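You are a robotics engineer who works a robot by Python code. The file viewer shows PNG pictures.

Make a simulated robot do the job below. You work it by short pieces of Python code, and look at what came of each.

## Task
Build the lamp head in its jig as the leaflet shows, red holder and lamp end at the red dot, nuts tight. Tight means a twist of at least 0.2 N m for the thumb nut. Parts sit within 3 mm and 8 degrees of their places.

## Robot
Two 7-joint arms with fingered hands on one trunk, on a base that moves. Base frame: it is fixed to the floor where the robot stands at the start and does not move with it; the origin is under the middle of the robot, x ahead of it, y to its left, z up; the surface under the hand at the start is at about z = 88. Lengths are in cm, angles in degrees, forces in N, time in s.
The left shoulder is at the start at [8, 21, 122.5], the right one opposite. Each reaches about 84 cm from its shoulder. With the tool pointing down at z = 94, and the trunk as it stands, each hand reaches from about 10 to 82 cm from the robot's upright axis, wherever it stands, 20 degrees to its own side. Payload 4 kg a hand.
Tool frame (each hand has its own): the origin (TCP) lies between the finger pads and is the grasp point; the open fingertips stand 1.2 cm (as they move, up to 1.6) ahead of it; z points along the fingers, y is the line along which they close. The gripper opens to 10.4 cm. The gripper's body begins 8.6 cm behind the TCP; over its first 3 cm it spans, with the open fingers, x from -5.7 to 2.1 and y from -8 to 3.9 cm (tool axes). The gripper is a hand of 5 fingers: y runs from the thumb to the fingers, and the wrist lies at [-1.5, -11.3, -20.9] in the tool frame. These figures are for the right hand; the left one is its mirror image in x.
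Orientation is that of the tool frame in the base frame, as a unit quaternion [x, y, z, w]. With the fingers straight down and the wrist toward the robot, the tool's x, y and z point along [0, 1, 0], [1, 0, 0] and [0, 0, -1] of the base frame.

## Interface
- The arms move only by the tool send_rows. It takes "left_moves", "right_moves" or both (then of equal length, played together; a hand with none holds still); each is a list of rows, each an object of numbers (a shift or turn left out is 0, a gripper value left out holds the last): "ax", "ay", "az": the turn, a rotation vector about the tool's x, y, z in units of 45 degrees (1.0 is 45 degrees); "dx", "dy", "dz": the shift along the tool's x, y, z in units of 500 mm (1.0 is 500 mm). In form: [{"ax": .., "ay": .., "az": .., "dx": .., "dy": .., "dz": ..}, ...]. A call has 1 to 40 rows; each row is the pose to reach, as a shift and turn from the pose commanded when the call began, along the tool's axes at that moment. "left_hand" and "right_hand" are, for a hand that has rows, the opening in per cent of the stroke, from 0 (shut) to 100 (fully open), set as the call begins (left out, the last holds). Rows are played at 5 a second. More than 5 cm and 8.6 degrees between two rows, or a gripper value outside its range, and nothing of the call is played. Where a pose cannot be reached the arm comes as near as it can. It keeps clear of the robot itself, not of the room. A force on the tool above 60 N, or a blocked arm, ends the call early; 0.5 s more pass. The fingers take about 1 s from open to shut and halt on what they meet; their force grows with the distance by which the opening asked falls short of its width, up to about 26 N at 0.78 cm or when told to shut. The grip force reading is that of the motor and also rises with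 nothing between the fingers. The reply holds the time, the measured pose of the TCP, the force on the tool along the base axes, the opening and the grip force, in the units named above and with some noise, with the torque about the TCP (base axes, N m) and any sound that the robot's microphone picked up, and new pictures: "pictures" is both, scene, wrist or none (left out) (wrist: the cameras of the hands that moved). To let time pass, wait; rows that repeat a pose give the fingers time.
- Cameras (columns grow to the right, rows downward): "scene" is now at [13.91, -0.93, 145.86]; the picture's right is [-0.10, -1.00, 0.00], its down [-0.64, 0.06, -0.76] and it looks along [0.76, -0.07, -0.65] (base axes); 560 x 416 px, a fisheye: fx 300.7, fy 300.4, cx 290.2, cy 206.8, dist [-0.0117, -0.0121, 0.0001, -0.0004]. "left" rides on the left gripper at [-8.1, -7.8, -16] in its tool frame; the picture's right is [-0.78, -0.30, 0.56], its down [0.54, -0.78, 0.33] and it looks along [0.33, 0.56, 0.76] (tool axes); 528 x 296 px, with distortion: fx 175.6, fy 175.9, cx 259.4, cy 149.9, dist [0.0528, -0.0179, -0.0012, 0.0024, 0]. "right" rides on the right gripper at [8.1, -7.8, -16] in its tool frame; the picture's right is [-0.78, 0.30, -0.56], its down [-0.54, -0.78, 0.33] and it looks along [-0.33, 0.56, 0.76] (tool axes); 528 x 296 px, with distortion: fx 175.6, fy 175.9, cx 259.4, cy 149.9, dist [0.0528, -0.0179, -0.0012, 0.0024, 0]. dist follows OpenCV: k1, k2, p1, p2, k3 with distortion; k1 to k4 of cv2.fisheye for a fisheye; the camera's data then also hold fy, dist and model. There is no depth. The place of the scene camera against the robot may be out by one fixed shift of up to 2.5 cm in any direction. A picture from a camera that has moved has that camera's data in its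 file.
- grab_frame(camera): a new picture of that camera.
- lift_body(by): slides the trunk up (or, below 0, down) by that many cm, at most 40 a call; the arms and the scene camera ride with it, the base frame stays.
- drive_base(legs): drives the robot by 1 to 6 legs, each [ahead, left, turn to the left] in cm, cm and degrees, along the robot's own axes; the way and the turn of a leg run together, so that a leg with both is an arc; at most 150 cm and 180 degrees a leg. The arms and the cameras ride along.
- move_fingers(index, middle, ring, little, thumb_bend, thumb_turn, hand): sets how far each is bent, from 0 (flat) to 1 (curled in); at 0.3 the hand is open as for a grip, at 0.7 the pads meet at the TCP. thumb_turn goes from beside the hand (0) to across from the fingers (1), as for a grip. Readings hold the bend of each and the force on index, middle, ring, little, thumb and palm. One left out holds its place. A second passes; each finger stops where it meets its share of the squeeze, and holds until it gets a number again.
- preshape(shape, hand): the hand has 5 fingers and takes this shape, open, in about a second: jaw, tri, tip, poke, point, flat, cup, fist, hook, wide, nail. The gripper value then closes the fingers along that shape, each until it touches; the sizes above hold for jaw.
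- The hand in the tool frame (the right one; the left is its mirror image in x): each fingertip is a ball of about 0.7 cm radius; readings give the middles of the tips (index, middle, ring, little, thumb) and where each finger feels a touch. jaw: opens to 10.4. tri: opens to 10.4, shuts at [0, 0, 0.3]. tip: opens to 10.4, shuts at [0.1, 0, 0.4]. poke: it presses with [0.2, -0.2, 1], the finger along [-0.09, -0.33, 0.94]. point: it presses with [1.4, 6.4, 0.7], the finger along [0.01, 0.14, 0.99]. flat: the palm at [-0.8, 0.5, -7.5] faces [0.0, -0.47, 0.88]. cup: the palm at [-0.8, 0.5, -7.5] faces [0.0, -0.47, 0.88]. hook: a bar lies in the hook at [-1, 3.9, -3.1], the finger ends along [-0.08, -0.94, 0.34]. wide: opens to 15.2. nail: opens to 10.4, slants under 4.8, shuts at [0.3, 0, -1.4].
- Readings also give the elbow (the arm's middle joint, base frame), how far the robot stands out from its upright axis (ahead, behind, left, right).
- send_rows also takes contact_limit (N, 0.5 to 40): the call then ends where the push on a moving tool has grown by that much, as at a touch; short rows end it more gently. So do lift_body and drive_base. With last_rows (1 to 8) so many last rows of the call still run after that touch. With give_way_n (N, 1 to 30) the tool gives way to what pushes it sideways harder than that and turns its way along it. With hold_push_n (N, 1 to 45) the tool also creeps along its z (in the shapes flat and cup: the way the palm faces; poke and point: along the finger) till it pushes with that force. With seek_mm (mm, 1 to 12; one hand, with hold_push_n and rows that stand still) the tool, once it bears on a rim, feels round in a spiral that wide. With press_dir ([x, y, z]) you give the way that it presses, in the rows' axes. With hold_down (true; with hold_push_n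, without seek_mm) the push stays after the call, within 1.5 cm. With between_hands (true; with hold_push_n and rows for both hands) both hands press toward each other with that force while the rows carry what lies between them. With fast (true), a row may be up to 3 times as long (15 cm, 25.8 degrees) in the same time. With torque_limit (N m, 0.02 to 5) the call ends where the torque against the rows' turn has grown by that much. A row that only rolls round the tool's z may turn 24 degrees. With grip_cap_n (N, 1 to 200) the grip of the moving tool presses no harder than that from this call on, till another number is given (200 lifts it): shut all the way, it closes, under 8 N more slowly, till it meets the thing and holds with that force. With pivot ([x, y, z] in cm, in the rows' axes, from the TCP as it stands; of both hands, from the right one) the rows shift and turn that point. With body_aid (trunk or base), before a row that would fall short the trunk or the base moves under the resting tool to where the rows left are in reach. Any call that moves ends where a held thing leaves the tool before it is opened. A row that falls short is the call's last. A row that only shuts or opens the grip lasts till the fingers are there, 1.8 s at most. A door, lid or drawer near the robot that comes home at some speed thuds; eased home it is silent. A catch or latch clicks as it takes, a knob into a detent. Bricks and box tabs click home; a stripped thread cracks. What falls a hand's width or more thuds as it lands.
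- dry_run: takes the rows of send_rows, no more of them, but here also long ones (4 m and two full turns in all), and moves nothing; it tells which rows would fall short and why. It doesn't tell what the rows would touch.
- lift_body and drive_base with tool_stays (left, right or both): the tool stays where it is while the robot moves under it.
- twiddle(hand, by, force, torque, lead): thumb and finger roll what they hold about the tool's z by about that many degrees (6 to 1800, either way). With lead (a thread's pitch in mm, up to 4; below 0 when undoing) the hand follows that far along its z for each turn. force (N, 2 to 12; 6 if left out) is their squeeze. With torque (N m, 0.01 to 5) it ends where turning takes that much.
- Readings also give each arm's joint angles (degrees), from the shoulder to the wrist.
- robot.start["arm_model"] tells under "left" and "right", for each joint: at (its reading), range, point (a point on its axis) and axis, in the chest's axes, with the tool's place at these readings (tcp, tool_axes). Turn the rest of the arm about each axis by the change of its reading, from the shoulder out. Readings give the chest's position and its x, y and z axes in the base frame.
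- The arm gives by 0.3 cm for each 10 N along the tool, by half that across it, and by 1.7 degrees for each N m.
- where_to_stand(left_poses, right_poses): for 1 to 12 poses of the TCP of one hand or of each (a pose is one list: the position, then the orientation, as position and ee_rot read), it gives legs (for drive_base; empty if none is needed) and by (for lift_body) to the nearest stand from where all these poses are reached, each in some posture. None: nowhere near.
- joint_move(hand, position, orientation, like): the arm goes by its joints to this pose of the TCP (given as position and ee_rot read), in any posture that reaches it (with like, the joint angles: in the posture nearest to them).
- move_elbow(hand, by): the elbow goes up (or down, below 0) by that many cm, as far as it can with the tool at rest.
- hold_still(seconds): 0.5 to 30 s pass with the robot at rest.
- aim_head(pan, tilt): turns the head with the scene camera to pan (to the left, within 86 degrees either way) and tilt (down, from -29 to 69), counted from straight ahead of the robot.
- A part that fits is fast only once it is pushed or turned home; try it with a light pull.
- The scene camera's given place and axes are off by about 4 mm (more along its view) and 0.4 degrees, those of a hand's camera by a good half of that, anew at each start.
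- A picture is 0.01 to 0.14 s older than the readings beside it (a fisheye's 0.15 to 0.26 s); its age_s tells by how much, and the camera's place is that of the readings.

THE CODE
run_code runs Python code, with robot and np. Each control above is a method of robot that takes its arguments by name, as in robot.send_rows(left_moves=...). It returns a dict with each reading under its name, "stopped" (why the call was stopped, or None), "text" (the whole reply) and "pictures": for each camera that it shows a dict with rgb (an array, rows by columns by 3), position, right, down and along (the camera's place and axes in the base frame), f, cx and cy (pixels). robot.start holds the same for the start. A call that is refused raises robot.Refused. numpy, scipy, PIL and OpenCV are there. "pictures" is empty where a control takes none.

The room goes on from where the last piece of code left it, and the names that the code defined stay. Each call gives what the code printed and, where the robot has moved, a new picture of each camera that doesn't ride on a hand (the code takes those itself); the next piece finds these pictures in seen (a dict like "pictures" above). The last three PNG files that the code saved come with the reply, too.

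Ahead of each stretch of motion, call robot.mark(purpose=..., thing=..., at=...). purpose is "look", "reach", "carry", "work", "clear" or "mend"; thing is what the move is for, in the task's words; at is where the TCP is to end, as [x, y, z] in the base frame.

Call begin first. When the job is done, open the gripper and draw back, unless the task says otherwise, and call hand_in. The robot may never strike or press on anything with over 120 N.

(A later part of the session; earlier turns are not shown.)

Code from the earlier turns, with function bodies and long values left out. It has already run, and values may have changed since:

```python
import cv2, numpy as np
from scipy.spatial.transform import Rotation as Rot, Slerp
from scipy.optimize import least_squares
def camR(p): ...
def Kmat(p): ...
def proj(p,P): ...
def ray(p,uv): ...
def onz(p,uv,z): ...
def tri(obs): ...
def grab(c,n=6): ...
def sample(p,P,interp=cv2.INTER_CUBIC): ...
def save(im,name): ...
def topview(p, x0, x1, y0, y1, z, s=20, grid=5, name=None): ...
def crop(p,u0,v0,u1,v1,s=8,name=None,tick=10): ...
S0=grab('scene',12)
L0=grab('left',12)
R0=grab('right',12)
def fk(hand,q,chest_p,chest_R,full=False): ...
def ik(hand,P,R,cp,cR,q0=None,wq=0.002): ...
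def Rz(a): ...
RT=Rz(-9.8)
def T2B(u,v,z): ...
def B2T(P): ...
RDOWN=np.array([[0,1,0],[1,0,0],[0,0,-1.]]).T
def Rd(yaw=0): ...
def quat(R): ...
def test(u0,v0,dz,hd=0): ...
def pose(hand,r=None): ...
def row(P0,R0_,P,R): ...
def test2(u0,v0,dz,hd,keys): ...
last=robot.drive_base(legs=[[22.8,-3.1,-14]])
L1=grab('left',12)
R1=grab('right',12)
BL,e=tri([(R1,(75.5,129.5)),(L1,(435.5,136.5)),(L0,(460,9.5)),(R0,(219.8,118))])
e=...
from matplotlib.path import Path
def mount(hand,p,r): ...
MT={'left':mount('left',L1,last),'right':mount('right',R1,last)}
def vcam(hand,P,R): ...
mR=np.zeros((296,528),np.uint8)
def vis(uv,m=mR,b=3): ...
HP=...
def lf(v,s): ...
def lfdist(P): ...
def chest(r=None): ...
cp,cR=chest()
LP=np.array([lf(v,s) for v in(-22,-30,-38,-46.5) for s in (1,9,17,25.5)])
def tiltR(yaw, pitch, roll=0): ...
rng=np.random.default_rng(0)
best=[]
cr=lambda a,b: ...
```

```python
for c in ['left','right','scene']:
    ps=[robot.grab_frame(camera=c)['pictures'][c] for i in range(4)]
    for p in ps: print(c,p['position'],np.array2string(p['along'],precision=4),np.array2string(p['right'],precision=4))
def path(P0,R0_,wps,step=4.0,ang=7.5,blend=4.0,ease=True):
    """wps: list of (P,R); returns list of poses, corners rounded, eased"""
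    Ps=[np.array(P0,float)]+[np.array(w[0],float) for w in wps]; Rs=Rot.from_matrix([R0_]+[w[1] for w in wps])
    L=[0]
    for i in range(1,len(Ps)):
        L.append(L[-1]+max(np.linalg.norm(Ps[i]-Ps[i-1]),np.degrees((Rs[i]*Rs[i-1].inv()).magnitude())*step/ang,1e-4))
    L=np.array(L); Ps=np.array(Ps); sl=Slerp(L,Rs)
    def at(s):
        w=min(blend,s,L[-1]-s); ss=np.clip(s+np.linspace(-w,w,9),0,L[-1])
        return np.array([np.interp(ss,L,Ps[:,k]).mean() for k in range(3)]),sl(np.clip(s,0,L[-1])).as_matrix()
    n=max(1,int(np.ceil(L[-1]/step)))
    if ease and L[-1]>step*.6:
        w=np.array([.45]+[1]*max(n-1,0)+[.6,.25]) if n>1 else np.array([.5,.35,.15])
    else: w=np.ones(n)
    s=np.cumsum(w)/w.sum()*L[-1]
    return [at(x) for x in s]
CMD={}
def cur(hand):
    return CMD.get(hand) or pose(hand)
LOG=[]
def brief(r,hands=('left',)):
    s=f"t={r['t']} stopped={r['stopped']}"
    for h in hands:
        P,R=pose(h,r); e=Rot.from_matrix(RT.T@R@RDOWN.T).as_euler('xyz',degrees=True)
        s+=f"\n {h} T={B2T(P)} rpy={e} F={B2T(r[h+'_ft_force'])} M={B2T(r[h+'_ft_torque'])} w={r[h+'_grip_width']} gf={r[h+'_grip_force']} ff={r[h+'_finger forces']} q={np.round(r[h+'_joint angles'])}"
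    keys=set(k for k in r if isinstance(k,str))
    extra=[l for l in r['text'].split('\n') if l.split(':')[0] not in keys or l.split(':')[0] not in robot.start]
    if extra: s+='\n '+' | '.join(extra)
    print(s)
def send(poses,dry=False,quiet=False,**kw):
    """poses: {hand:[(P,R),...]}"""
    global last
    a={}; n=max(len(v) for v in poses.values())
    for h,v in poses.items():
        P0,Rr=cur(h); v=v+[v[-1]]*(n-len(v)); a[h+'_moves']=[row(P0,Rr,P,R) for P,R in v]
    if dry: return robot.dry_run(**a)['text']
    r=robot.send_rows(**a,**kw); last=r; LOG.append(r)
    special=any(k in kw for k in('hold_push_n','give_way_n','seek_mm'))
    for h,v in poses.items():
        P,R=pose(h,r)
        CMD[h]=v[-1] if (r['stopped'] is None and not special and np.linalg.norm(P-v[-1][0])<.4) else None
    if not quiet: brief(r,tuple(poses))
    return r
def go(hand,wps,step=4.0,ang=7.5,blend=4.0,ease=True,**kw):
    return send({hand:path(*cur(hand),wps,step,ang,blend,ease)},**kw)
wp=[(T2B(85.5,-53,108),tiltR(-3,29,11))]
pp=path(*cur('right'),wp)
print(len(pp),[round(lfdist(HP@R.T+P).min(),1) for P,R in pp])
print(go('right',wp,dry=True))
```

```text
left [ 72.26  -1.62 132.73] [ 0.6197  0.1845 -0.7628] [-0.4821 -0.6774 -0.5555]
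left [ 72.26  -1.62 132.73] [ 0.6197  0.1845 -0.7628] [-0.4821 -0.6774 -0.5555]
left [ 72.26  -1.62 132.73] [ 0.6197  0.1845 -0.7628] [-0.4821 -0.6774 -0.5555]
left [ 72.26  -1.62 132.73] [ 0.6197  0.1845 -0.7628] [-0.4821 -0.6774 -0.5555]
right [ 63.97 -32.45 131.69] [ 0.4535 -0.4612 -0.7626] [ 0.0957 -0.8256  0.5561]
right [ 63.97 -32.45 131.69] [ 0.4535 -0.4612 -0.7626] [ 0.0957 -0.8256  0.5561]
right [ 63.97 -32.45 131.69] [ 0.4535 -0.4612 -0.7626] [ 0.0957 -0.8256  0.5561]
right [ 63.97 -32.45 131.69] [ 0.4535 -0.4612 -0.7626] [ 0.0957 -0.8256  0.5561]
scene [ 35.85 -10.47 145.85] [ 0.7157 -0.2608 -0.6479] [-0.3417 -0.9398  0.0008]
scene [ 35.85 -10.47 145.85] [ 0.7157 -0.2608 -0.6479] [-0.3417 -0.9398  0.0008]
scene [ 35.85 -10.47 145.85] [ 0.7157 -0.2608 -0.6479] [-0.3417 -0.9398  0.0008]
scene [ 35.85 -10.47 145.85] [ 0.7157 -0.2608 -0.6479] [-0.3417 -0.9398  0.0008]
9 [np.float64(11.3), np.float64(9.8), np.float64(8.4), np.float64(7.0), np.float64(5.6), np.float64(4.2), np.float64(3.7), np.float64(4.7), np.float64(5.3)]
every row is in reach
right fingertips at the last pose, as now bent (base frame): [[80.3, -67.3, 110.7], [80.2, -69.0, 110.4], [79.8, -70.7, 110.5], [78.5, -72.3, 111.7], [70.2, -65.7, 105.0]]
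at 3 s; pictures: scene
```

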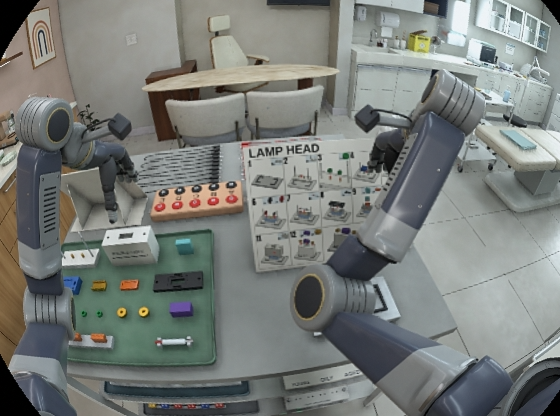

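```python
wp=[(T2B(79,-45,111.5),tiltR(-3,19,7)),(T2B(85.5,-53,108),tiltR(-3,29,11))]
robot.mark(purpose='look',thing='leaflet',at=list(wp[-1][0]))
go('right',wp)
R2=grab('right',16); S2=grab('scene',16); rd2=last
crop(R2,0,0,528,296,s=3,name='c.png',tick=20)
def leafview(p,v0,v1,s0,s1,sc=45,name=None,off=0):
    vs=v0-(np.arange(int((v0-v1)*sc))+.5)/sc; ss=s1-(np.arange(int((s1-s0)*sc))+.5)/sc
    S,V=np.meshgrid(ss,vs,indexing='ij'); Q=np.stack([80.9+off+S*np.cos(np.radians(58)),V,89.8+S*np.sin(np.radians(58))],-1)@RT.T
    im=sample(p,Q,cv2.INTER_LANCZOS4)
    if name: save(im,name)
    return im
leafview(R2,-20,-49,0,27,52,'a.png'); leafview(R1,-4,-33,0,27,52,'b.png')
```

```text
t=5.5 stopped=None
 right T=[ 85.52 -52.96 108.05] rpy=[ 11.34 -28.97  -3.07] F=[ 0.66  0.32 -0.4 ] M=[0.01 0.   0.02] w=10.35 gf=0.0 ff=[0.0, 0.1, 0.0, 0.2, 0.1, 0.0] q=[ 11.  72.  64.  63.   3. -84. -62.]
 right joints allow a turn about the tool's z of: [140.0, -50.0]
at 6 s; pictures: scene, c.png, a.png, b.png
```

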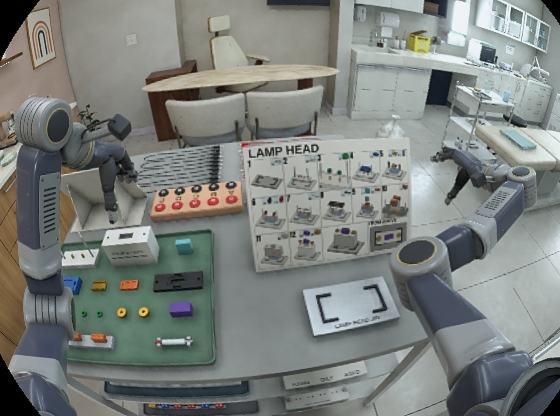

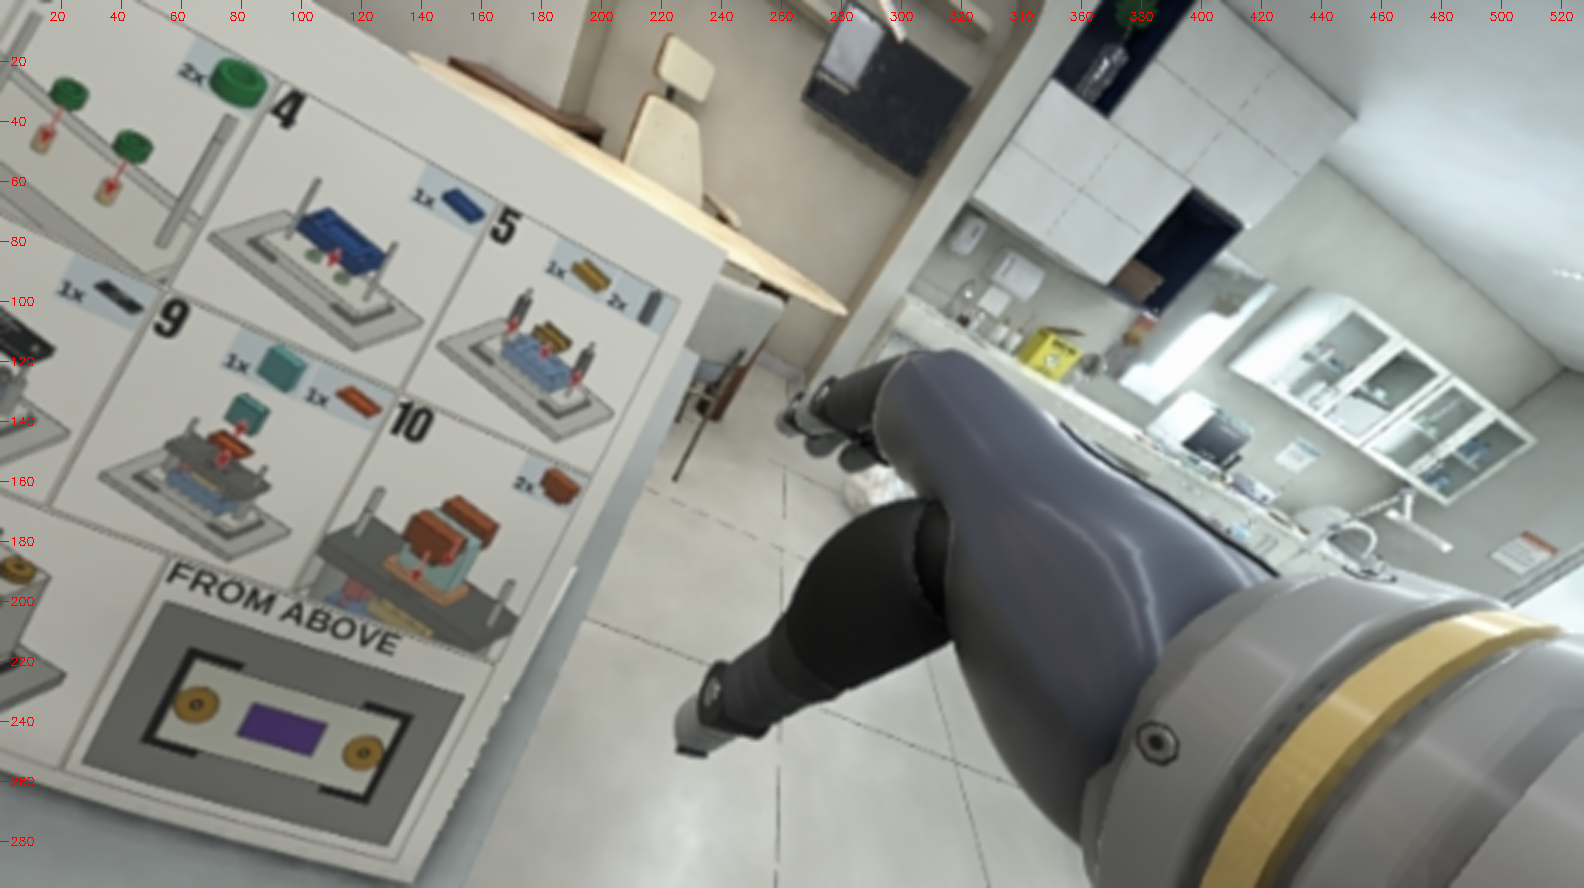

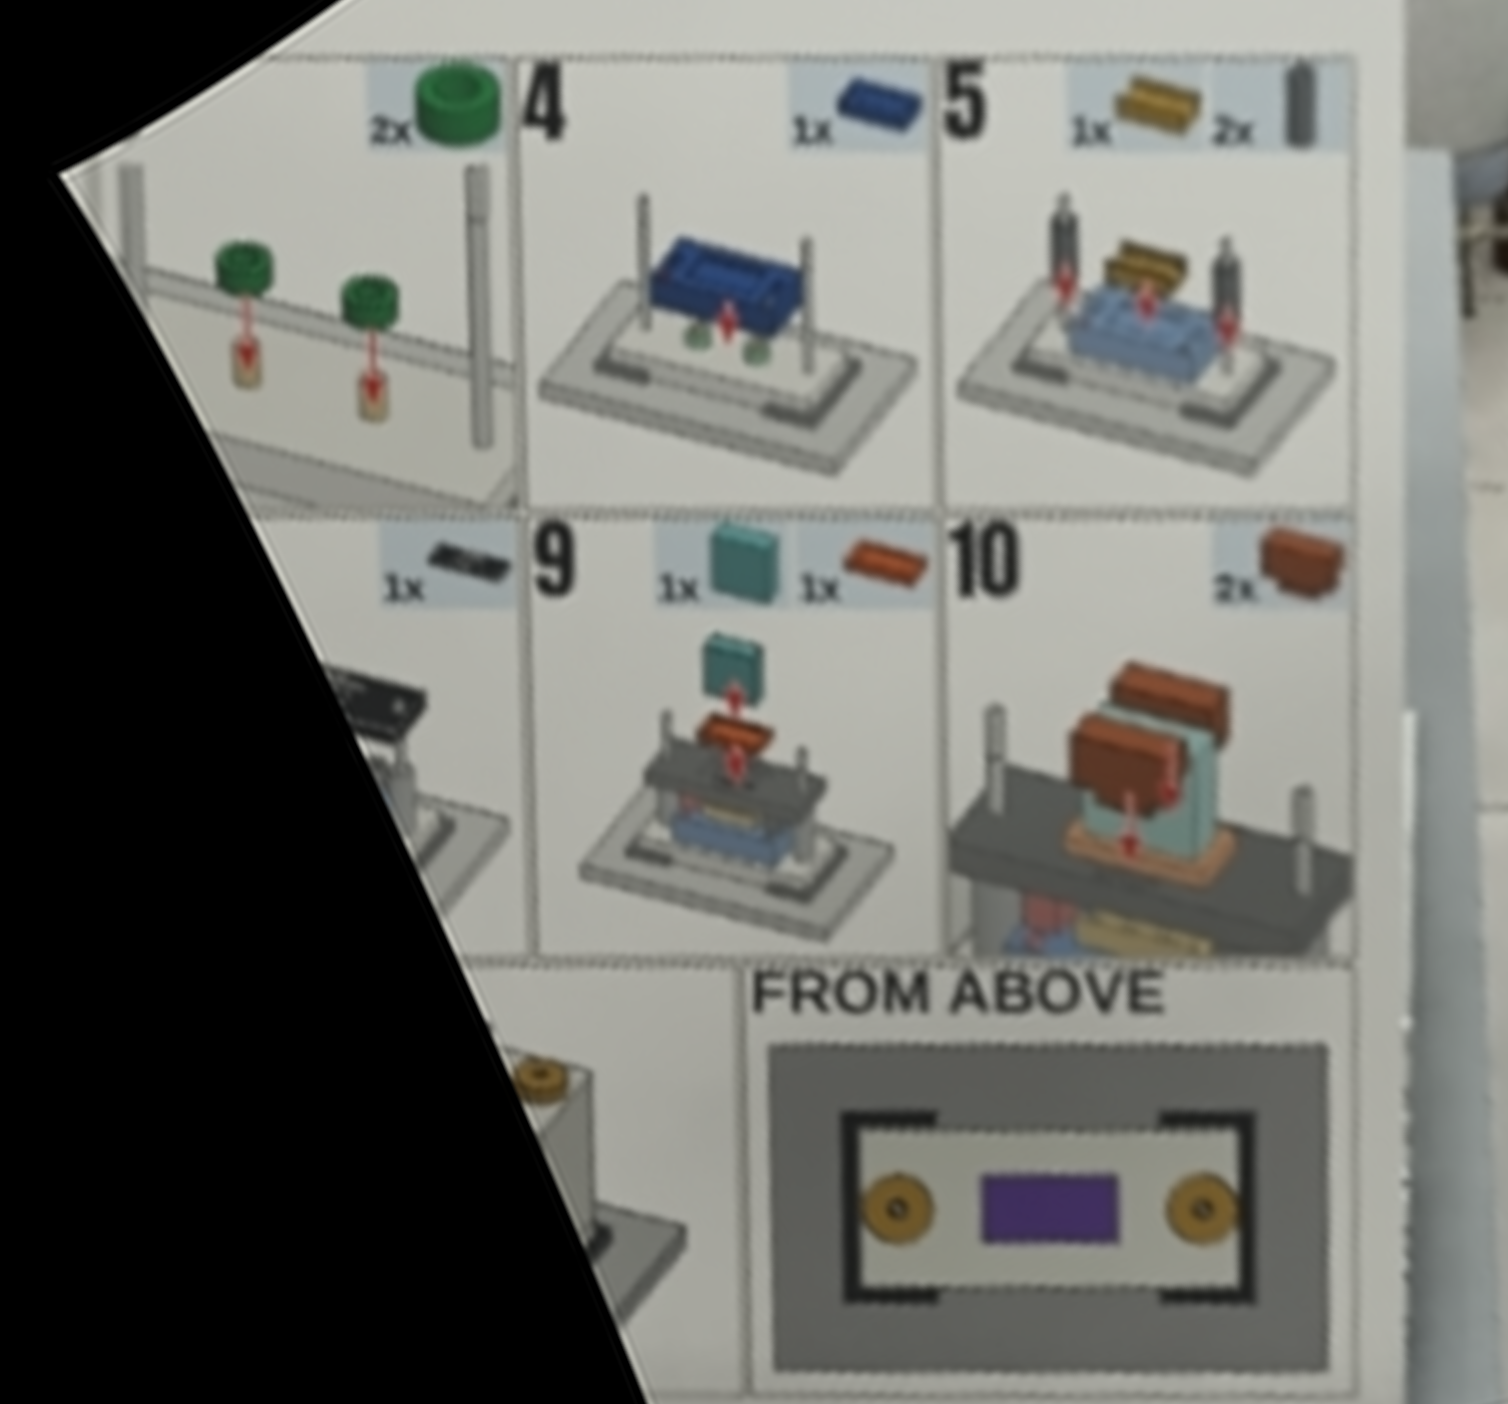

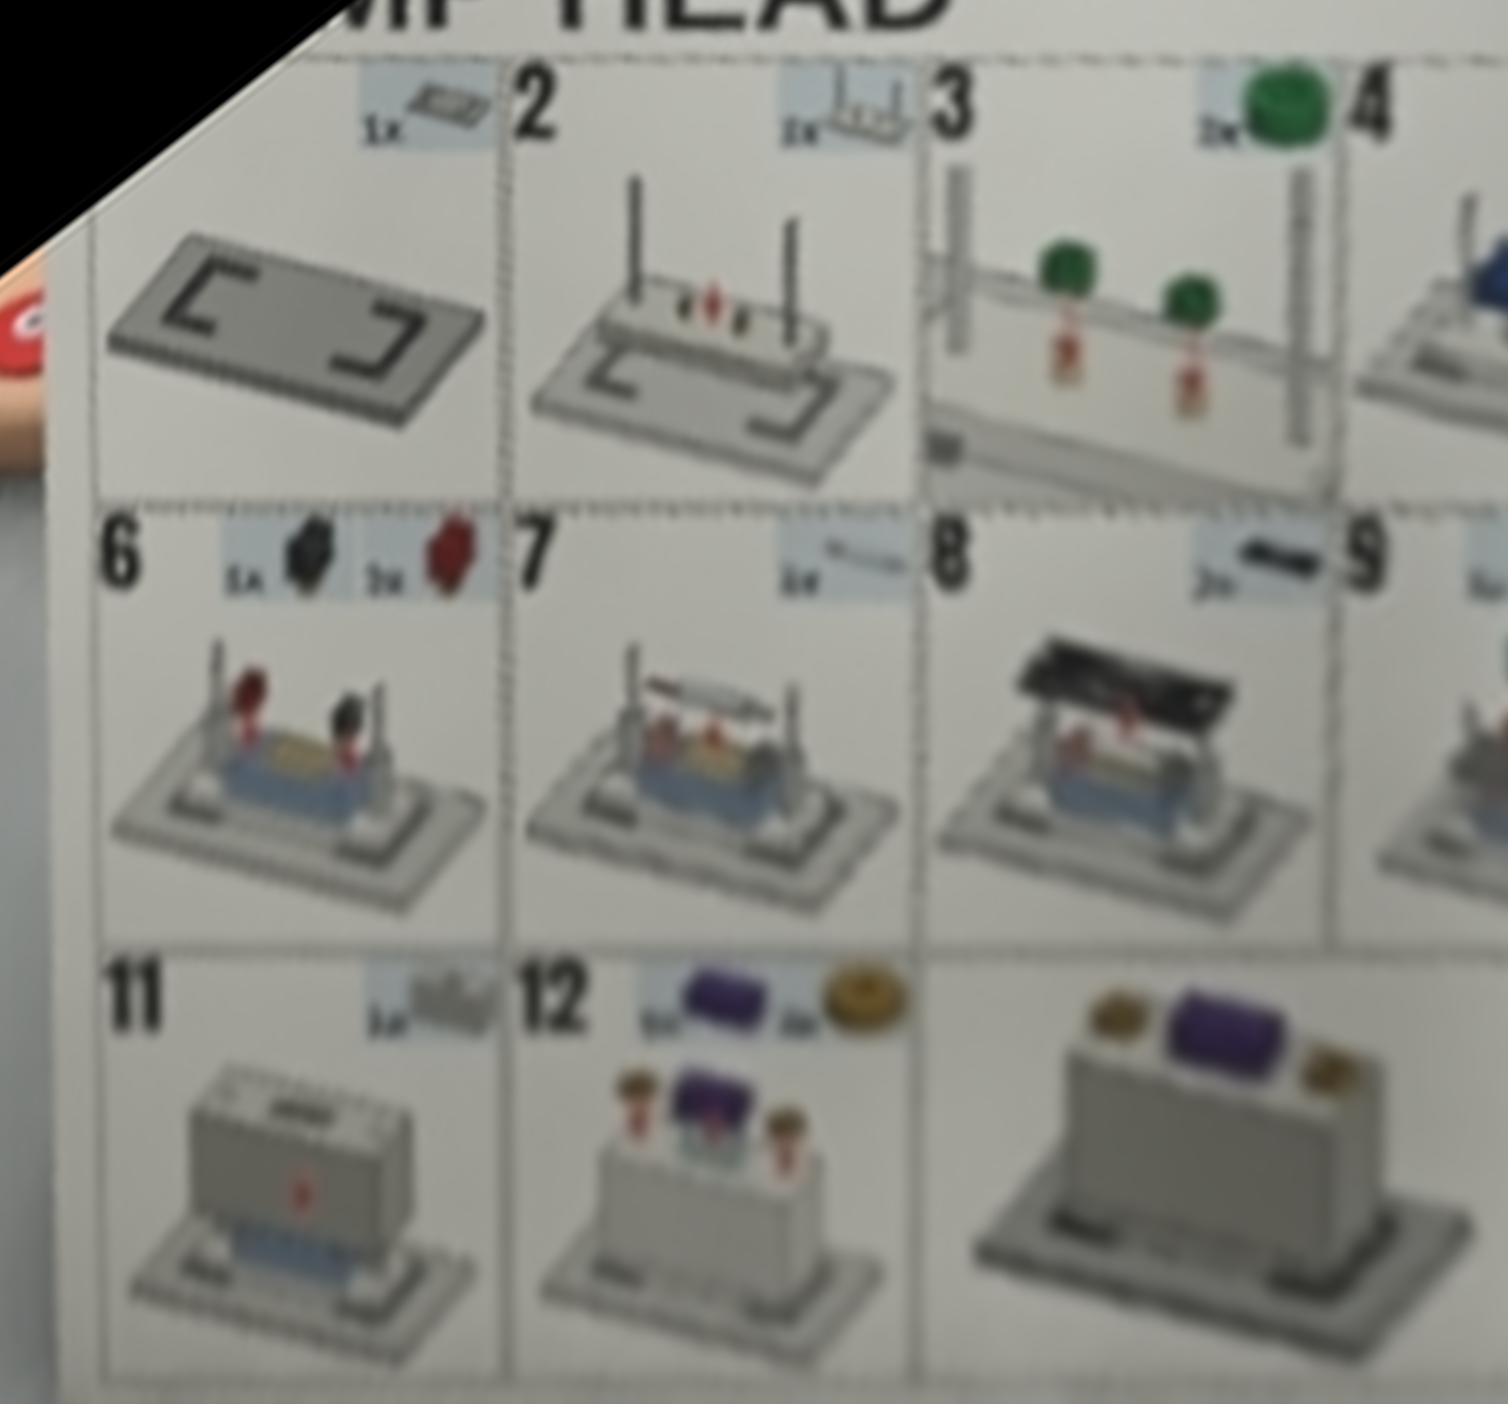

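```python
JC=np.array([67.7,-24.6])
AP=np.array([T2B(JC[0]+a,JC[1]+b,z) for a in(-4,4) for b in(-7,7) for z in(90.8,106)])
HPc=np.array([[.6,1,1.1],[-2.8,1,.7],[-4.8,1.5,-.5],[0,-1.5,1],[0,-4.5,-4],[2.4,5.5,-4],[-5.8,5.5,-4],[2.4,-5.5,-8],[-5.8,-5.5,-12.9],[-5.8,4,-10],[2.4,4,-10],[8.1,-7.8,-16],[10,-9,-18],[-1.5,-11.3,-20.9]])
# left hand volume near jig, as boxes in table coords
boxes=[((60,-34,90),(76,-10,125)),((55,-41.5,103),(64,-20,130)),((50,-37,108),(62,0,135))]
def boxd(Q):
    return min(np.linalg.norm(np.maximum(np.maximum(np.array(a)-Q,Q-np.array(b)),0),axis=1).min() for a,b in boxes)
def score(x):
    R=tiltR(*x[:3]);P=T2B(*x[3:]);H=HPc@R.T+P;Q=B2T(H)
    over=(Q[:,1]>-50)&(Q[:,0]>52)
    if (over&(Q[:,2]<94)).any() or lfdist(H).min()<4.5 or boxd(Q)<5: return None
    c=vcam('right',P,R); uv=proj(c,AP)
    if (((AP-c['position'])@c['along'])<1).any() or not vis(uv).all(): return None
    C=T2B(*JC,96); d=C-c['position']; d/=np.linalg.norm(d)
    ld=T2B(7.8,8.1,-16); ld/=np.linalg.norm(ld)
    s=np.linalg.norm(proj(c,C+ld*.5)-proj(c,C-ld*.5))  # px per cm along left camera's line of sight
    return s,B2T(c['position'])
best=[]
for i in range(150000):
    x=np.array([rng.uniform(0,120),rng.uniform(-20,70),rng.uniform(-50,50),rng.uniform(62,85),rng.uniform(-55,-36),rng.uniform(88,112)])
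    s=score(x)
    if s: best.append((s[0],*x,*s[1]))
best.sort(reverse=True); n=0
q0=np.array(last['right_joint angles'])
for b in best[:120]:
    q,e1,e2=ik('right',T2B(*b[4:7]),tiltR(*b[1:4]),cp,cR,q0)
    if e1<.1 and e2<.2:
        print(np.array(b).round(1),q.round(0)); n+=1
        if n>14: break
```

```text
[  7.6  83.7  66.7 -42.2  74.5 -44.5  99.1  56.9 -51.8  94.5] [  46.   43.    4.   35.  103. -106. -114.]
[  7.1 105.8 -19.9 -46.2  77.1 -55.   90.7  62.1 -65.   98.4] [  57.   60.  -38.   40.   76.  -90. -166.]
[  6.9  12.5  57.8  44.9  76.3 -41.1  98.5  59.4 -50.6 100.9] [ 41.  44.   8.  37.  95. -99. -76.]
[  6.8  72.2  69.5 -19.7  74.1 -41.6  99.2  57.3 -51.3  96.3] [  46.   45.   -2.   33.  106. -108. -104.]
[  6.8  87.4  67.8 -41.3  72.7 -45.2 102.8  55.7 -53.7  98.2] [  50.   46.   -2.   38.  110. -108. -106.]
[  6.7  84.8  67.2 -40.8  73.5 -46.7  99.5  56.1 -54.6  95. ] [  49.   49.    4.   25.  101. -110. -115.]
[  6.6   1.4  62.3  40.7  70.4 -41.7  97.4  51.5 -46.6  98.6] [ 41.  24.  15.  63.  98. -94. -75.]
[  6.6  73.5  64.2 -17.7  77.3 -43.2 100.6  61.  -54.   99.1] [  41.   59.   13.   15.   85. -111. -110.]
[  6.6  49.6  63.3  -5.   73.8 -44.9  97.9  55.6 -51.9  97.8] [  49.   41.    1.   42.   99. -101.  -97.]
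[  6.6 111.8 -12.8 -25.6  73.8 -54.7  89.3  62.5 -64.7 101.9] [  51.   69.  -47.   28.   75.  -99. -157.]
[  6.5  86.5  60.6 -24.4  78.2 -40.5 101.8  63.5 -53.3 100.5] [  38.   66.   26.    9.   69. -115. -116.]
[  6.4  30.4  61.   22.1  75.3 -45.4  97.3  57.8 -54.1  99.1] [  46.   50.    8.   26.   91. -104.  -91.]
[  6.4   3.4  62.5  41.   70.6 -44.2  96.7  51.9 -49.8  97.8] [ 47.  30.  10.  53.  99. -98. -78.]
[  6.4 107.7  57.6 -49.7  75.1 -41.4 105.2  60.9 -54.2 100.9] [  45.   57.  -10.   27.  110. -115. -115.]
[  6.4  92.8  50.8 -41.1  77.4 -42.9 100.1  61.4 -54.   98.4] [  44.   56.   -6.   26.   97. -108. -122.]
at 6 s; pictures: none, as the robot has not moved
```

```python
crop(S2,50,215,225,370,s=8,name='a.png')
crop(L1,190,130,450,296,s=6,name='b.png')
crop(S2,290,265,415,345,s=10,name='c.png')
```

```text
at 6 s; pictures: a.png, b.png, c.png
```

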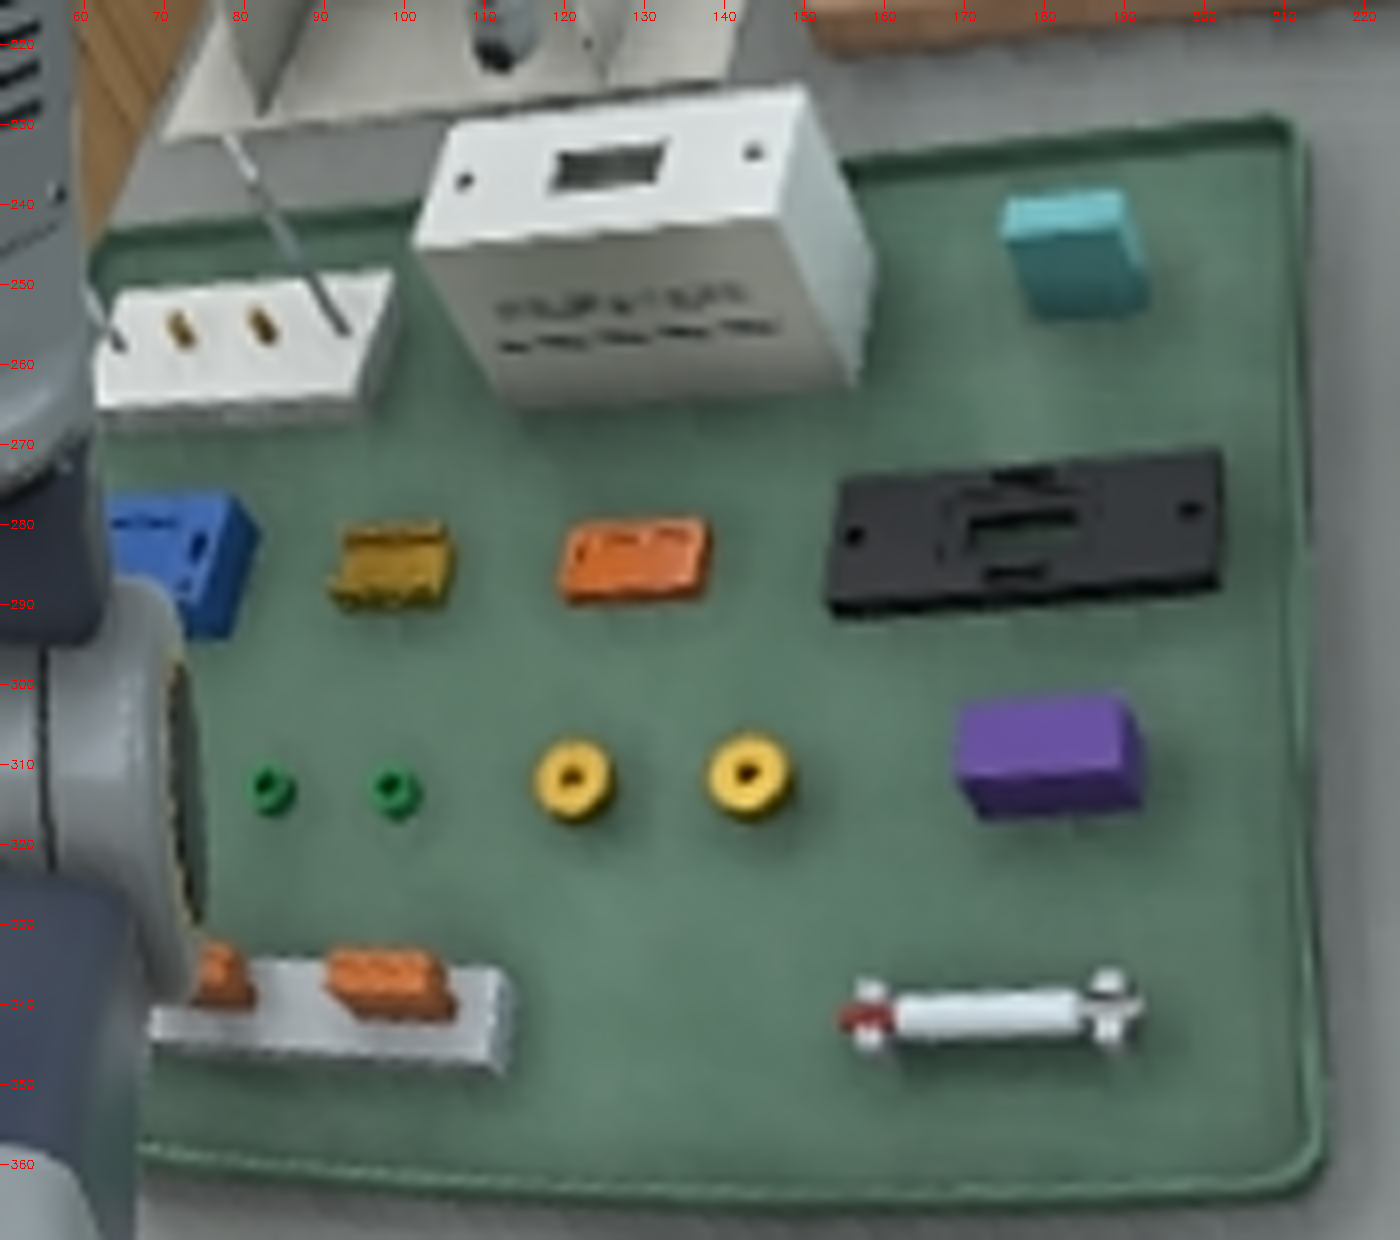

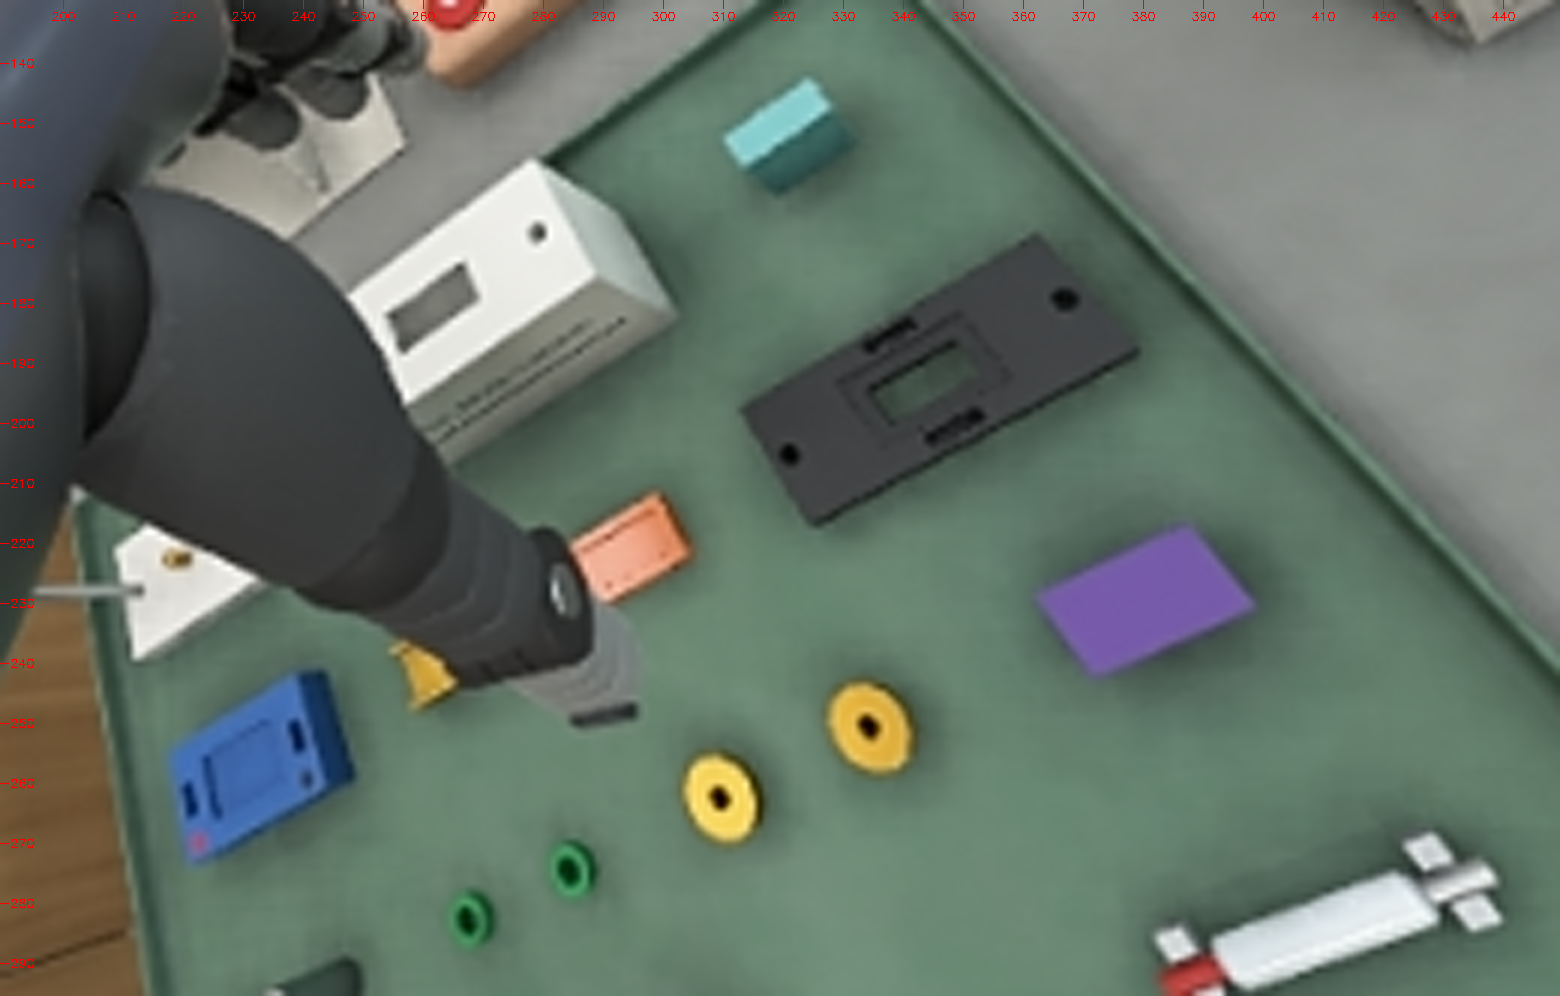

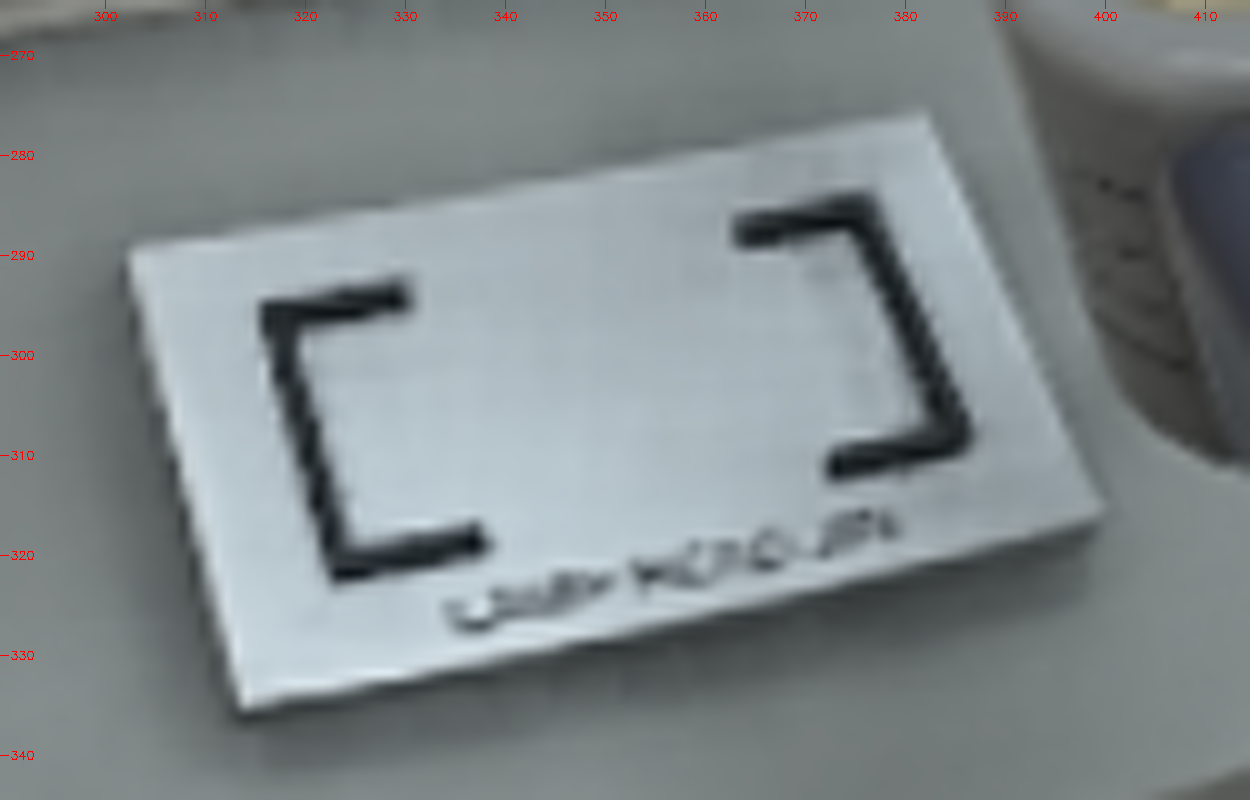

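```python
import pickle
PIC={}
def reg(name,p,cam,stand=1):
    p=dict(p); p['cam']=cam; p['stand']=stand; p['name']=name; PIC[name]=p; return p
for n,p,c,s in [('S0',S0,'scene',0),('L0',L0,'left',0),('R0',R0,'right',0),('S2',S2,'scene',1),('L1',L1,'left',1),('R1',R1,'right',1),('R2',R2,'right',1)]: reg(n,p,c,s)
CAL={'scene':np.zeros(6),'left':np.zeros(6),'right':np.zeros(6),'st0':np.zeros(3)}
def ortho(M):
    U,_,V=np.linalg.svd(M); return U@V
def C(name,cal=None):
    cal=cal or CAL; p=PIC[name] if isinstance(name,str) else name
    c=cal[p['cam']]; M=ortho(camR(p)); pos=p['position']+M@c[:3]; M=M@Rot.from_rotvec(np.radians(c[3:])).as_matrix()
    if p['stand']==0:
        s=cal['st0']; pos=Rz(s[2])@pos+[s[0],s[1],0]; M=Rz(s[2])@M
    q=dict(p); M=RT.T@M; q.update(position=RT.T@pos,right=M[:,0],down=M[:,1],along=M[:,2]); return q   # table coordinates
def blob(name,uv,r=2.5,dark=True):
    im=PIC[name]['rgb'].mean(2).astype(np.float32); u,v=uv
    g=np.arange(-r,r+.01,.25); U,V=np.meshgrid(g,g)
    for it in range(5):
        a=cv2.remap(im,(u+U).astype(np.float32),(v+V).astype(np.float32),cv2.INTER_CUBIC)
        a=-a if dark else a; m=(U*U+V*V<=r*r); th=(a[m].max()+np.percentile(a[m],30))/2; w=np.maximum(a-th,0)*m
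        u+=(w*U).sum()/w.sum(); v+=(w*V).sum()/w.sum()
    return (u,v)
OBS={'nut1':{'S0':(206.4,221.4),'L0':(320,115.5),'R0':(71.3,26.8),'S2':(121.1,311.4),'L1':(309.5,262.3)},
'nut2':{'S0':(226.2,222.8),'L0':(343,104.2),'R0':(98,49.8),'S2':(143,311),'L1':(334.2,250.7)},
'bpL':{'S0':(240.7,204.1),'L0':(341,76.3),'R0':(141,46.8),'S2':(156.4,281.6),'L1':(321,205.2)},
'bpR':{'S0':(276.9,206.1),'L0':(388.7,49.5),'R0':(178,81),'S2':(198.25,278.25),'L1':(367,179.2)},
'hR':{'S0':(237.4,165.8),'L0':(312.7,40.2),'R0':(166.8,3),'S2':(143.6,233.5),'L1':(279.2,168.2)},
'hL':{'S0':(204.6,165.2),'L0':(277.7,64.7),'S2':(107.5,237.1)},
'ring1':{'S0':(169.6,220.6),'L0':(282,135.2),'S2':(83,312.6),'L1':(267.7,282.7)},
'ring2':{'S0':(184.6,221.6),'L0':(297.2,128),'S2':(98.6,312.75),'L1':(284.5,274.5)}}
for k in OBS:
    for n in OBS[k]: OBS[k][n]=blob(n,OBS[k][n],2.0)
OBS.update({'jTL':{'S2':(302.4,289.4),'R1':(108.5,187.8),'R0':(233,157.3)},'jBL':{'S2':(313.6,335.8),'R1':(53,264),'R0':(207,192.7)},
'jTR':{'S2':(382.1,275.8),'R1':(208.7,221.5),'S0':(424.5,229)},'jBR':{'S2':(400.1,315.6),'R1':(183.5,287.5),'S0':(433.7,260)},
'sRb':{'S0':(184.7,181),'L0':(266.2,93),'S2':(92.4,256)},'sRt':{'S0':(180.8,160.5),'L0':(250.3,74.8),'S2':(78,231.6)},
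'sLb':{'S0':(157.3,180),'L0':(242.2,108.3),'S2':(64.6,258),'L1':(212.5,228)},'sLt':{'S0':(151,157),'L0':(225,94)}})
# leaflet features by template matching in rectified views
def lfP(v,s): return np.stack([80.9+s*np.cos(np.radians(58)),v+0*s,89.8+s*np.sin(np.radians(58))],-1)
def patch(n,v,s,h,sc=20):
    g=np.arange(-h*sc,h*sc+1)/sc; V,S=np.meshgrid(v-g,s-g); return sample(C(n),lfP(V,S)).astype(np.float32)
mL=np.zeros((296,528),np.uint8); cv2.fillPoly(mL,[np.array([(264,133),(222,110),(195,110),(165,133),(90,182),(0,190),(0,300),(160,300),(205,215),(285,255),(300,252),(296,220),(262,195),(250,172),(225,160),(255,152)])],1)
feats={'f6':(-6.6,17.0),'f11':(-6.9,8.4),'f7':(-14.4,17),'f12':(-15,8.4),'f2':(-14.4,25),'f3':(-22.4,25),'fg':(-28.8,25),'f4':(-30.5,25),'f9':(-30.7,16.2),'ffa':(-37,7.8),'f8':(-22.3,17),'fp':(-27.5,7)}
for k,(v,s) in feats.items():
    ref='R1'; T=cv2.GaussianBlur(patch(ref,v,s,1.3),(0,0),2); OBS[k]={ref:tuple(proj(C(ref),lfP(v,s)))}
    for n in ['S2','L1','R0','R2']:
        uv=proj(C(n),lfP(np.array([v-1.3,v+1.3,v-1.3,v+1.3]),np.array([s-1.3,s-1.3,s+1.3,s+1.3])))
        if n!='S2' and not vis(uv,mL if n[0]=='L' else mR,1).all(): continue
        I=cv2.GaussianBlur(patch(n,v,s,2.8),(0,0),2); m=cv2.matchTemplate(I,T,cv2.TM_CCOEFF_NORMED); _,mx,_,(a,b)=cv2.minMaxLoc(m)
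        if mx>.75: OBS[k][n]=tuple(proj(C(n),lfP(v-(a-30)/20,s-(b-30)/20)))
    if len(OBS[k])<2: del OBS[k]
PT={}
def BA(verbose=True):
    global CAL
    ks=list(OBS); X0=np.array([PT[k] if k in PT else tri([(C(n),uv) for n,uv in OBS[k].items()])[0] for k in ks])
    names=sorted({n for k in ks for n in OBS[k]})
    idx={n:[i for i,k in enumerate(ks) if n in OBS[k]] for n in names}; uvs={n:np.array([OBS[ks[i]][n] for i in idx[n]]) for n in names}
    sig=np.r_[1.5,1.5,1.5,.4,.4,.4,[.2]*3,[.22]*3,[.2]*3,[.22]*3,.5,.5,.5]
    def un(x): return {'scene':x[:6],'left':x[6:12],'right':x[12:18],'st0':x[18:21]},x[21:].reshape(-1,3)
    def f(x):
        cal,X=un(x); return np.concatenate([((proj(C(n,cal),X[idx[n]])-uvs[n])/.3).ravel() for n in names]+[x[:21]/sig])
    x0=np.r_[CAL['scene'],CAL['left'],CAL['right'],CAL['st0'],X0.ravel()]
    s=least_squares(f,x0,loss='soft_l1',f_scale=1.5); CAL,X=un(s.x)
    sd=np.sqrt(np.diag(np.linalg.inv(s.jac.T@s.jac)))
    for i,k in enumerate(ks): PT[k]=X[i]
    print(CAL); print('sd',sd[:21])
    for n in names: print(n,len(idx[n]),np.sqrt(((proj(C(n),X[idx[n]])-uvs[n])**2).mean()).round(2),end='; ')
    print()
    if verbose:
        for i,k in enumerate(ks): print(k,X[i],sd[21+3*i:24+3*i],list(OBS[k]))
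BA()
```

```text
{'scene': array([ 1.14, -0.61, -1.21,  0.06,  0.25, -0.  ]), 'left': array([-0.07,  0.14,  0.29, -0.28, -0.21, -0.09]), 'right': array([0.19, 0.08, 0.01, 0.01, 0.45, 0.31]), 'st0': array([-0.06,  0.04, -0.  ])}
sd [0.23 0.2  0.22 0.13 0.16 0.15 0.16 0.18 0.13 0.15 0.18 0.13 0.18 0.15 0.12 0.16 0.12 0.16 0.15 0.15 0.09]
L0 12 0.2; L1 11 0.13; R0 15 0.12; R1 16 0.08; R2 4 0.04; S0 14 0.77; S2 27 0.22; 
nut1 [72.17 28.17 90.09] [0.18 0.25 0.28] ['S0', 'L0', 'R0', 'S2', 'L1']
nut2 [72.15 22.23 90.05] [0.18 0.23 0.27] ['S0', 'L0', 'R0', 'S2', 'L1']
bpL [80.57 19.67 90.02] [0.19 0.22 0.28] ['S0', 'L0', 'R0', 'S2', 'L1']
bpR [80.5   8.74 89.99] [0.18 0.2  0.27] ['S0', 'L0', 'R0', 'S2', 'L1']
hR [90.57 22.13 97.06] [0.22 0.24 0.27] ['S0', 'L0', 'R0', 'S2', 'L1']
hL [90.86 33.13 96.95] [0.34 0.3  0.33] ['S0', 'L0', 'S2']
ring1 [72.3  40.21 89.47] [0.21 0.31 0.32] ['S0', 'L0', 'S2', 'L1']
ring2 [72.29 35.22 89.44] [0.2  0.28 0.31] ['S0', 'L0', 'S2', 'L1']
jTL [ 73.89 -15.19  89.57] [0.17 0.19 0.26] ['S2', 'R1', 'R0']
jBL [ 61.98 -15.12  89.24] [0.17 0.19 0.26] ['S2', 'R1', 'R0']
jTR [ 73.82 -35.04  89.54] [0.19 0.25 0.31] ['S2', 'R1', 'S0']
jBR [ 62.01 -34.87  89.6 ] [0.18 0.25 0.25] ['S2', 'R1', 'S0']
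sRb [90.64 41.5  90.52] [0.41 0.39 0.43] ['S0', 'L0', 'S2']
sRt [91.16 41.58 99.61] [0.66 0.41 0.56] ['S0', 'L0', 'S2']
sLb [90.8  52.5  90.48] [0.29 0.42 0.36] ['S0', 'L0', 'S2', 'L1']
sLt [ 88.6   51.01 101.33] [1.46 0.97 1.01] ['S0', 'L0']
f6 [ 90.21  -6.99 104.28] [0.18 0.18 0.19] ['R1', 'S2', 'L1', 'R0']
f11 [85.83 -7.15 96.6 ] [0.18 0.18 0.22] ['R1', 'S2', 'L1', 'R0']
f7 [ 90.18 -14.81 104.29] [0.21 0.19 0.21] ['R1', 'S2', 'R0']
f12 [ 85.75 -15.34  96.65] [0.18 0.19 0.22] ['R1', 'S2', 'L1', 'R0']
f2 [ 94.12 -14.88 111.32] [0.22 0.19 0.19] ['R1', 'S2', 'R0']
f3 [ 94.12 -22.83 111.31] [0.26 0.21 0.2 ] ['R1', 'S2', 'R0']
fg [ 94.28 -29.28 111.21] [0.13 0.2  0.14] ['R1', 'S2', 'R0', 'R2']
f4 [ 94.26 -30.98 111.22] [0.13 0.2  0.13] ['R1', 'S2', 'R0', 'R2']
f9 [ 89.83 -31.27 103.42] [0.14 0.2  0.14] ['R1', 'S2', 'R2']
ffa [ 85.45 -37.78  95.88] [0.16 0.2  0.15] ['R1', 'S2', 'R2']
f8 [ 90.17 -22.75 104.24] [0.26 0.21 0.28] ['R1', 'S2']
fp [ 85.06 -28.05  95.28] [0.23 0.23 0.3 ] ['R1', 'S2']
at 6 s; pictures: none, as the robot has not moved
```

```python
JC=np.array([67.9,-25.05])
AP=np.array([T2B(JC[0]+a,JC[1]+b,z) for a in(-4,4) for b in(-7,7) for z in(89.5,106)])
cp,cR=chest(); q0=np.array(last['right_joint angles'])
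x=np.array([12.5,57.8,44.9,76.3,-41.1,98.5]); res=[]
for i in range(6000):
    y=x+rng.normal(size=6)*[10,6,8,2.5,2,2]; s=score(y)
    if s and s[1][2]>100: res.append((s[0],*y,*s[1]))
res.sort(reverse=True); n=0
for b in res[:60]:
    q,e1,e2=ik('right',T2B(*b[4:7]),tiltR(*b[1:4]),cp,cR,q0)
    if e1<.1 and e2<.2 and abs(q[5])<106:
        _,_,pt=fk('right',q,cp,cR,True); print(np.array(b).round(1),q.round(0),B2T(pt[3]).round(0),B2T(pt[5]).round(0)); n+=1
        if n>6: break
```

```text
[  6.8   8.8  58.4  49.8  76.5 -42.6  98.5  59.7 -52.5 100.4] [  41.   48.   13.   27.   92. -102.  -78.] [ 45. -39. 101.] [ 63. -62.  95.]
[  6.8  18.   58.5  37.2  75.9 -41.4  97.9  58.8 -50.5 100.5] [ 42.  43.   5.  39.  96. -99. -79.] [ 43. -37.  99.] [ 62. -61.  97.]
[  6.7  10.8  54.5  40.7  75.1 -41.6  97.2  57.5 -49.4 100.9] [ 43.  37.   7.  48.  93. -95. -72.] [ 41. -36.  97.] [ 59. -60.  97.]
[  6.7  21.1  58.4  35.6  76.1 -40.7  98.1  59.2 -50.3 100.7] [  42.   43.    4.   38.   96. -100.  -79.] [ 43. -38.  99.] [ 63. -60.  97.]
[  6.7   4.5  53.8  52.3  75.3 -41.2  97.4  58.3 -50.4 100.6] [ 41.  40.   8.  41.  95. -98. -70.] [ 42. -36.  98.] [ 61. -60.  95.]
[  6.6  18.7  65.2  33.7  74.  -41.2  99.8  56.3 -49.6 100.2] [ 44.  37.   5.  48. 102. -99. -79.] [ 41. -36.  97.] [ 59. -60.  97.]
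[  6.6  19.   58.1  38.5  76.  -41.5  98.   59.2 -51.2 100.6] [  42.   45.    5.   35.   95. -101.  -79.] [ 43. -38. 100.] [ 63. -61.  97.]
at 6 s; pictures: none, as the robot has not moved
```

```python
wr=[(T2B(79,-48,102),tiltR(8,46,27)),(T2B(76,-42.5,98.5),tiltR(16,57,38))]
pr=path(*cur('right'),wr)
print([round(float(lfdist(HP@R.T+P).min()),1) for P,R in pr],[round(float(B2T(HP@R.T+P)[:,2].min()),1) for P,R in pr])
wl=[(T2B(90.7,45.5,103.5),Rd())]
pl=path(*cur('left'),wl)
t=send({'left':pl,'right':pr},dry=True); print(t)
if 'short' not in t:
    robot.mark(purpose='reach',thing='base plate',at=list(wl[-1][0]))
    last=robot.preshape(shape='tri',hand='left'); print(last['left_fingertips'],last['left_bend'])
    send({'left':pl,'right':pr},left_hand=85,right_hand=10)
    print(last['left_fingertips'],B2T(last['right_elbow']),B2T(last['left_elbow']))
    reg('L2',grab('left',10),'left'); reg('R3',grab('right',10),'right')
    crop(PIC['L2'],150,100,430,296,s=5,name='a.png'); crop(PIC['R3'],0,0,528,296,s=3,name='b.png',tick=20)
```

```text
[4.9, 4.3, 4.5, 5.0, 4.8, 5.2, 5.7, 5.9, 5.9] [103.1, 101.3, 99.6, 97.9, 96.3, 94.9, 93.5, 92.7, 92.4]
every row is in reach
left fingertips at the last pose, as now bent (base frame): [[102.6, 28.0, 103.4], [103.0, 29.6, 103.3], [103.4, 31.3, 103.7], [103.4, 32.8, 105.6], [91.2, 30.6, 103.5]]
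right fingertips at the last pose, as now bent (base frame): [[70.5, -53.9, 103.5], [71.7, -55.0, 103.0], [72.5, -56.5, 102.6], [72.1, -58.9, 102.7], [64.5, -55.0, 93.6]]
[[-0.82, 5.87, 0.32], [0.86, 5.92, 0.43], [2.49, -0.73, -5.3], [3.64, -0.93, -5.7], [0.04, -5.83, 0.21]] [0.31, 0.3, 0.94, 0.93, 0.3, 0.97]
t=9.9 stopped=None
 left T=[ 90.56  45.73 103.71] rpy=[ 0.15  0.18 -0.02] F=[-0.32 -1.07  0.3 ] M=[-0.   -0.04 -0.01] w=8.81 gf=0.1 ff=[0.0, 0.1, 0.0, 0.1, 0.0, 0.0] q=[ 47.  74. -28.  43.  43. -77. -21.]
 right T=[ 75.94 -42.72  98.54] rpy=[ 38.18 -56.93  15.95] F=[-1.   -0.07  0.6 ] M=[-0.02 -0.03  0.03] w=0.97 gf=0.1 ff=[0.1, 0.0, 0.0, 0.0, 0.0, 0.0] q=[  24.   55.   71.   40.   39. -116.  -83.]
 left joints allow a turn about the tool's z of: [30.0, -100.0] | right joints allow a turn about the tool's z of: [200.0, -20.0]
[[-0.79, 5.04, 0.4], [0.95, 5.04, 0.35], [2.47, -0.66, -5.48], [3.69, -0.82, -6.25], [-0.03, -5.19, 0.24]] [ 51.68 -33.98 104.66] [ 53.44  37.99 112.29]
at 10 s; pictures: scene, a.png, b.png
```

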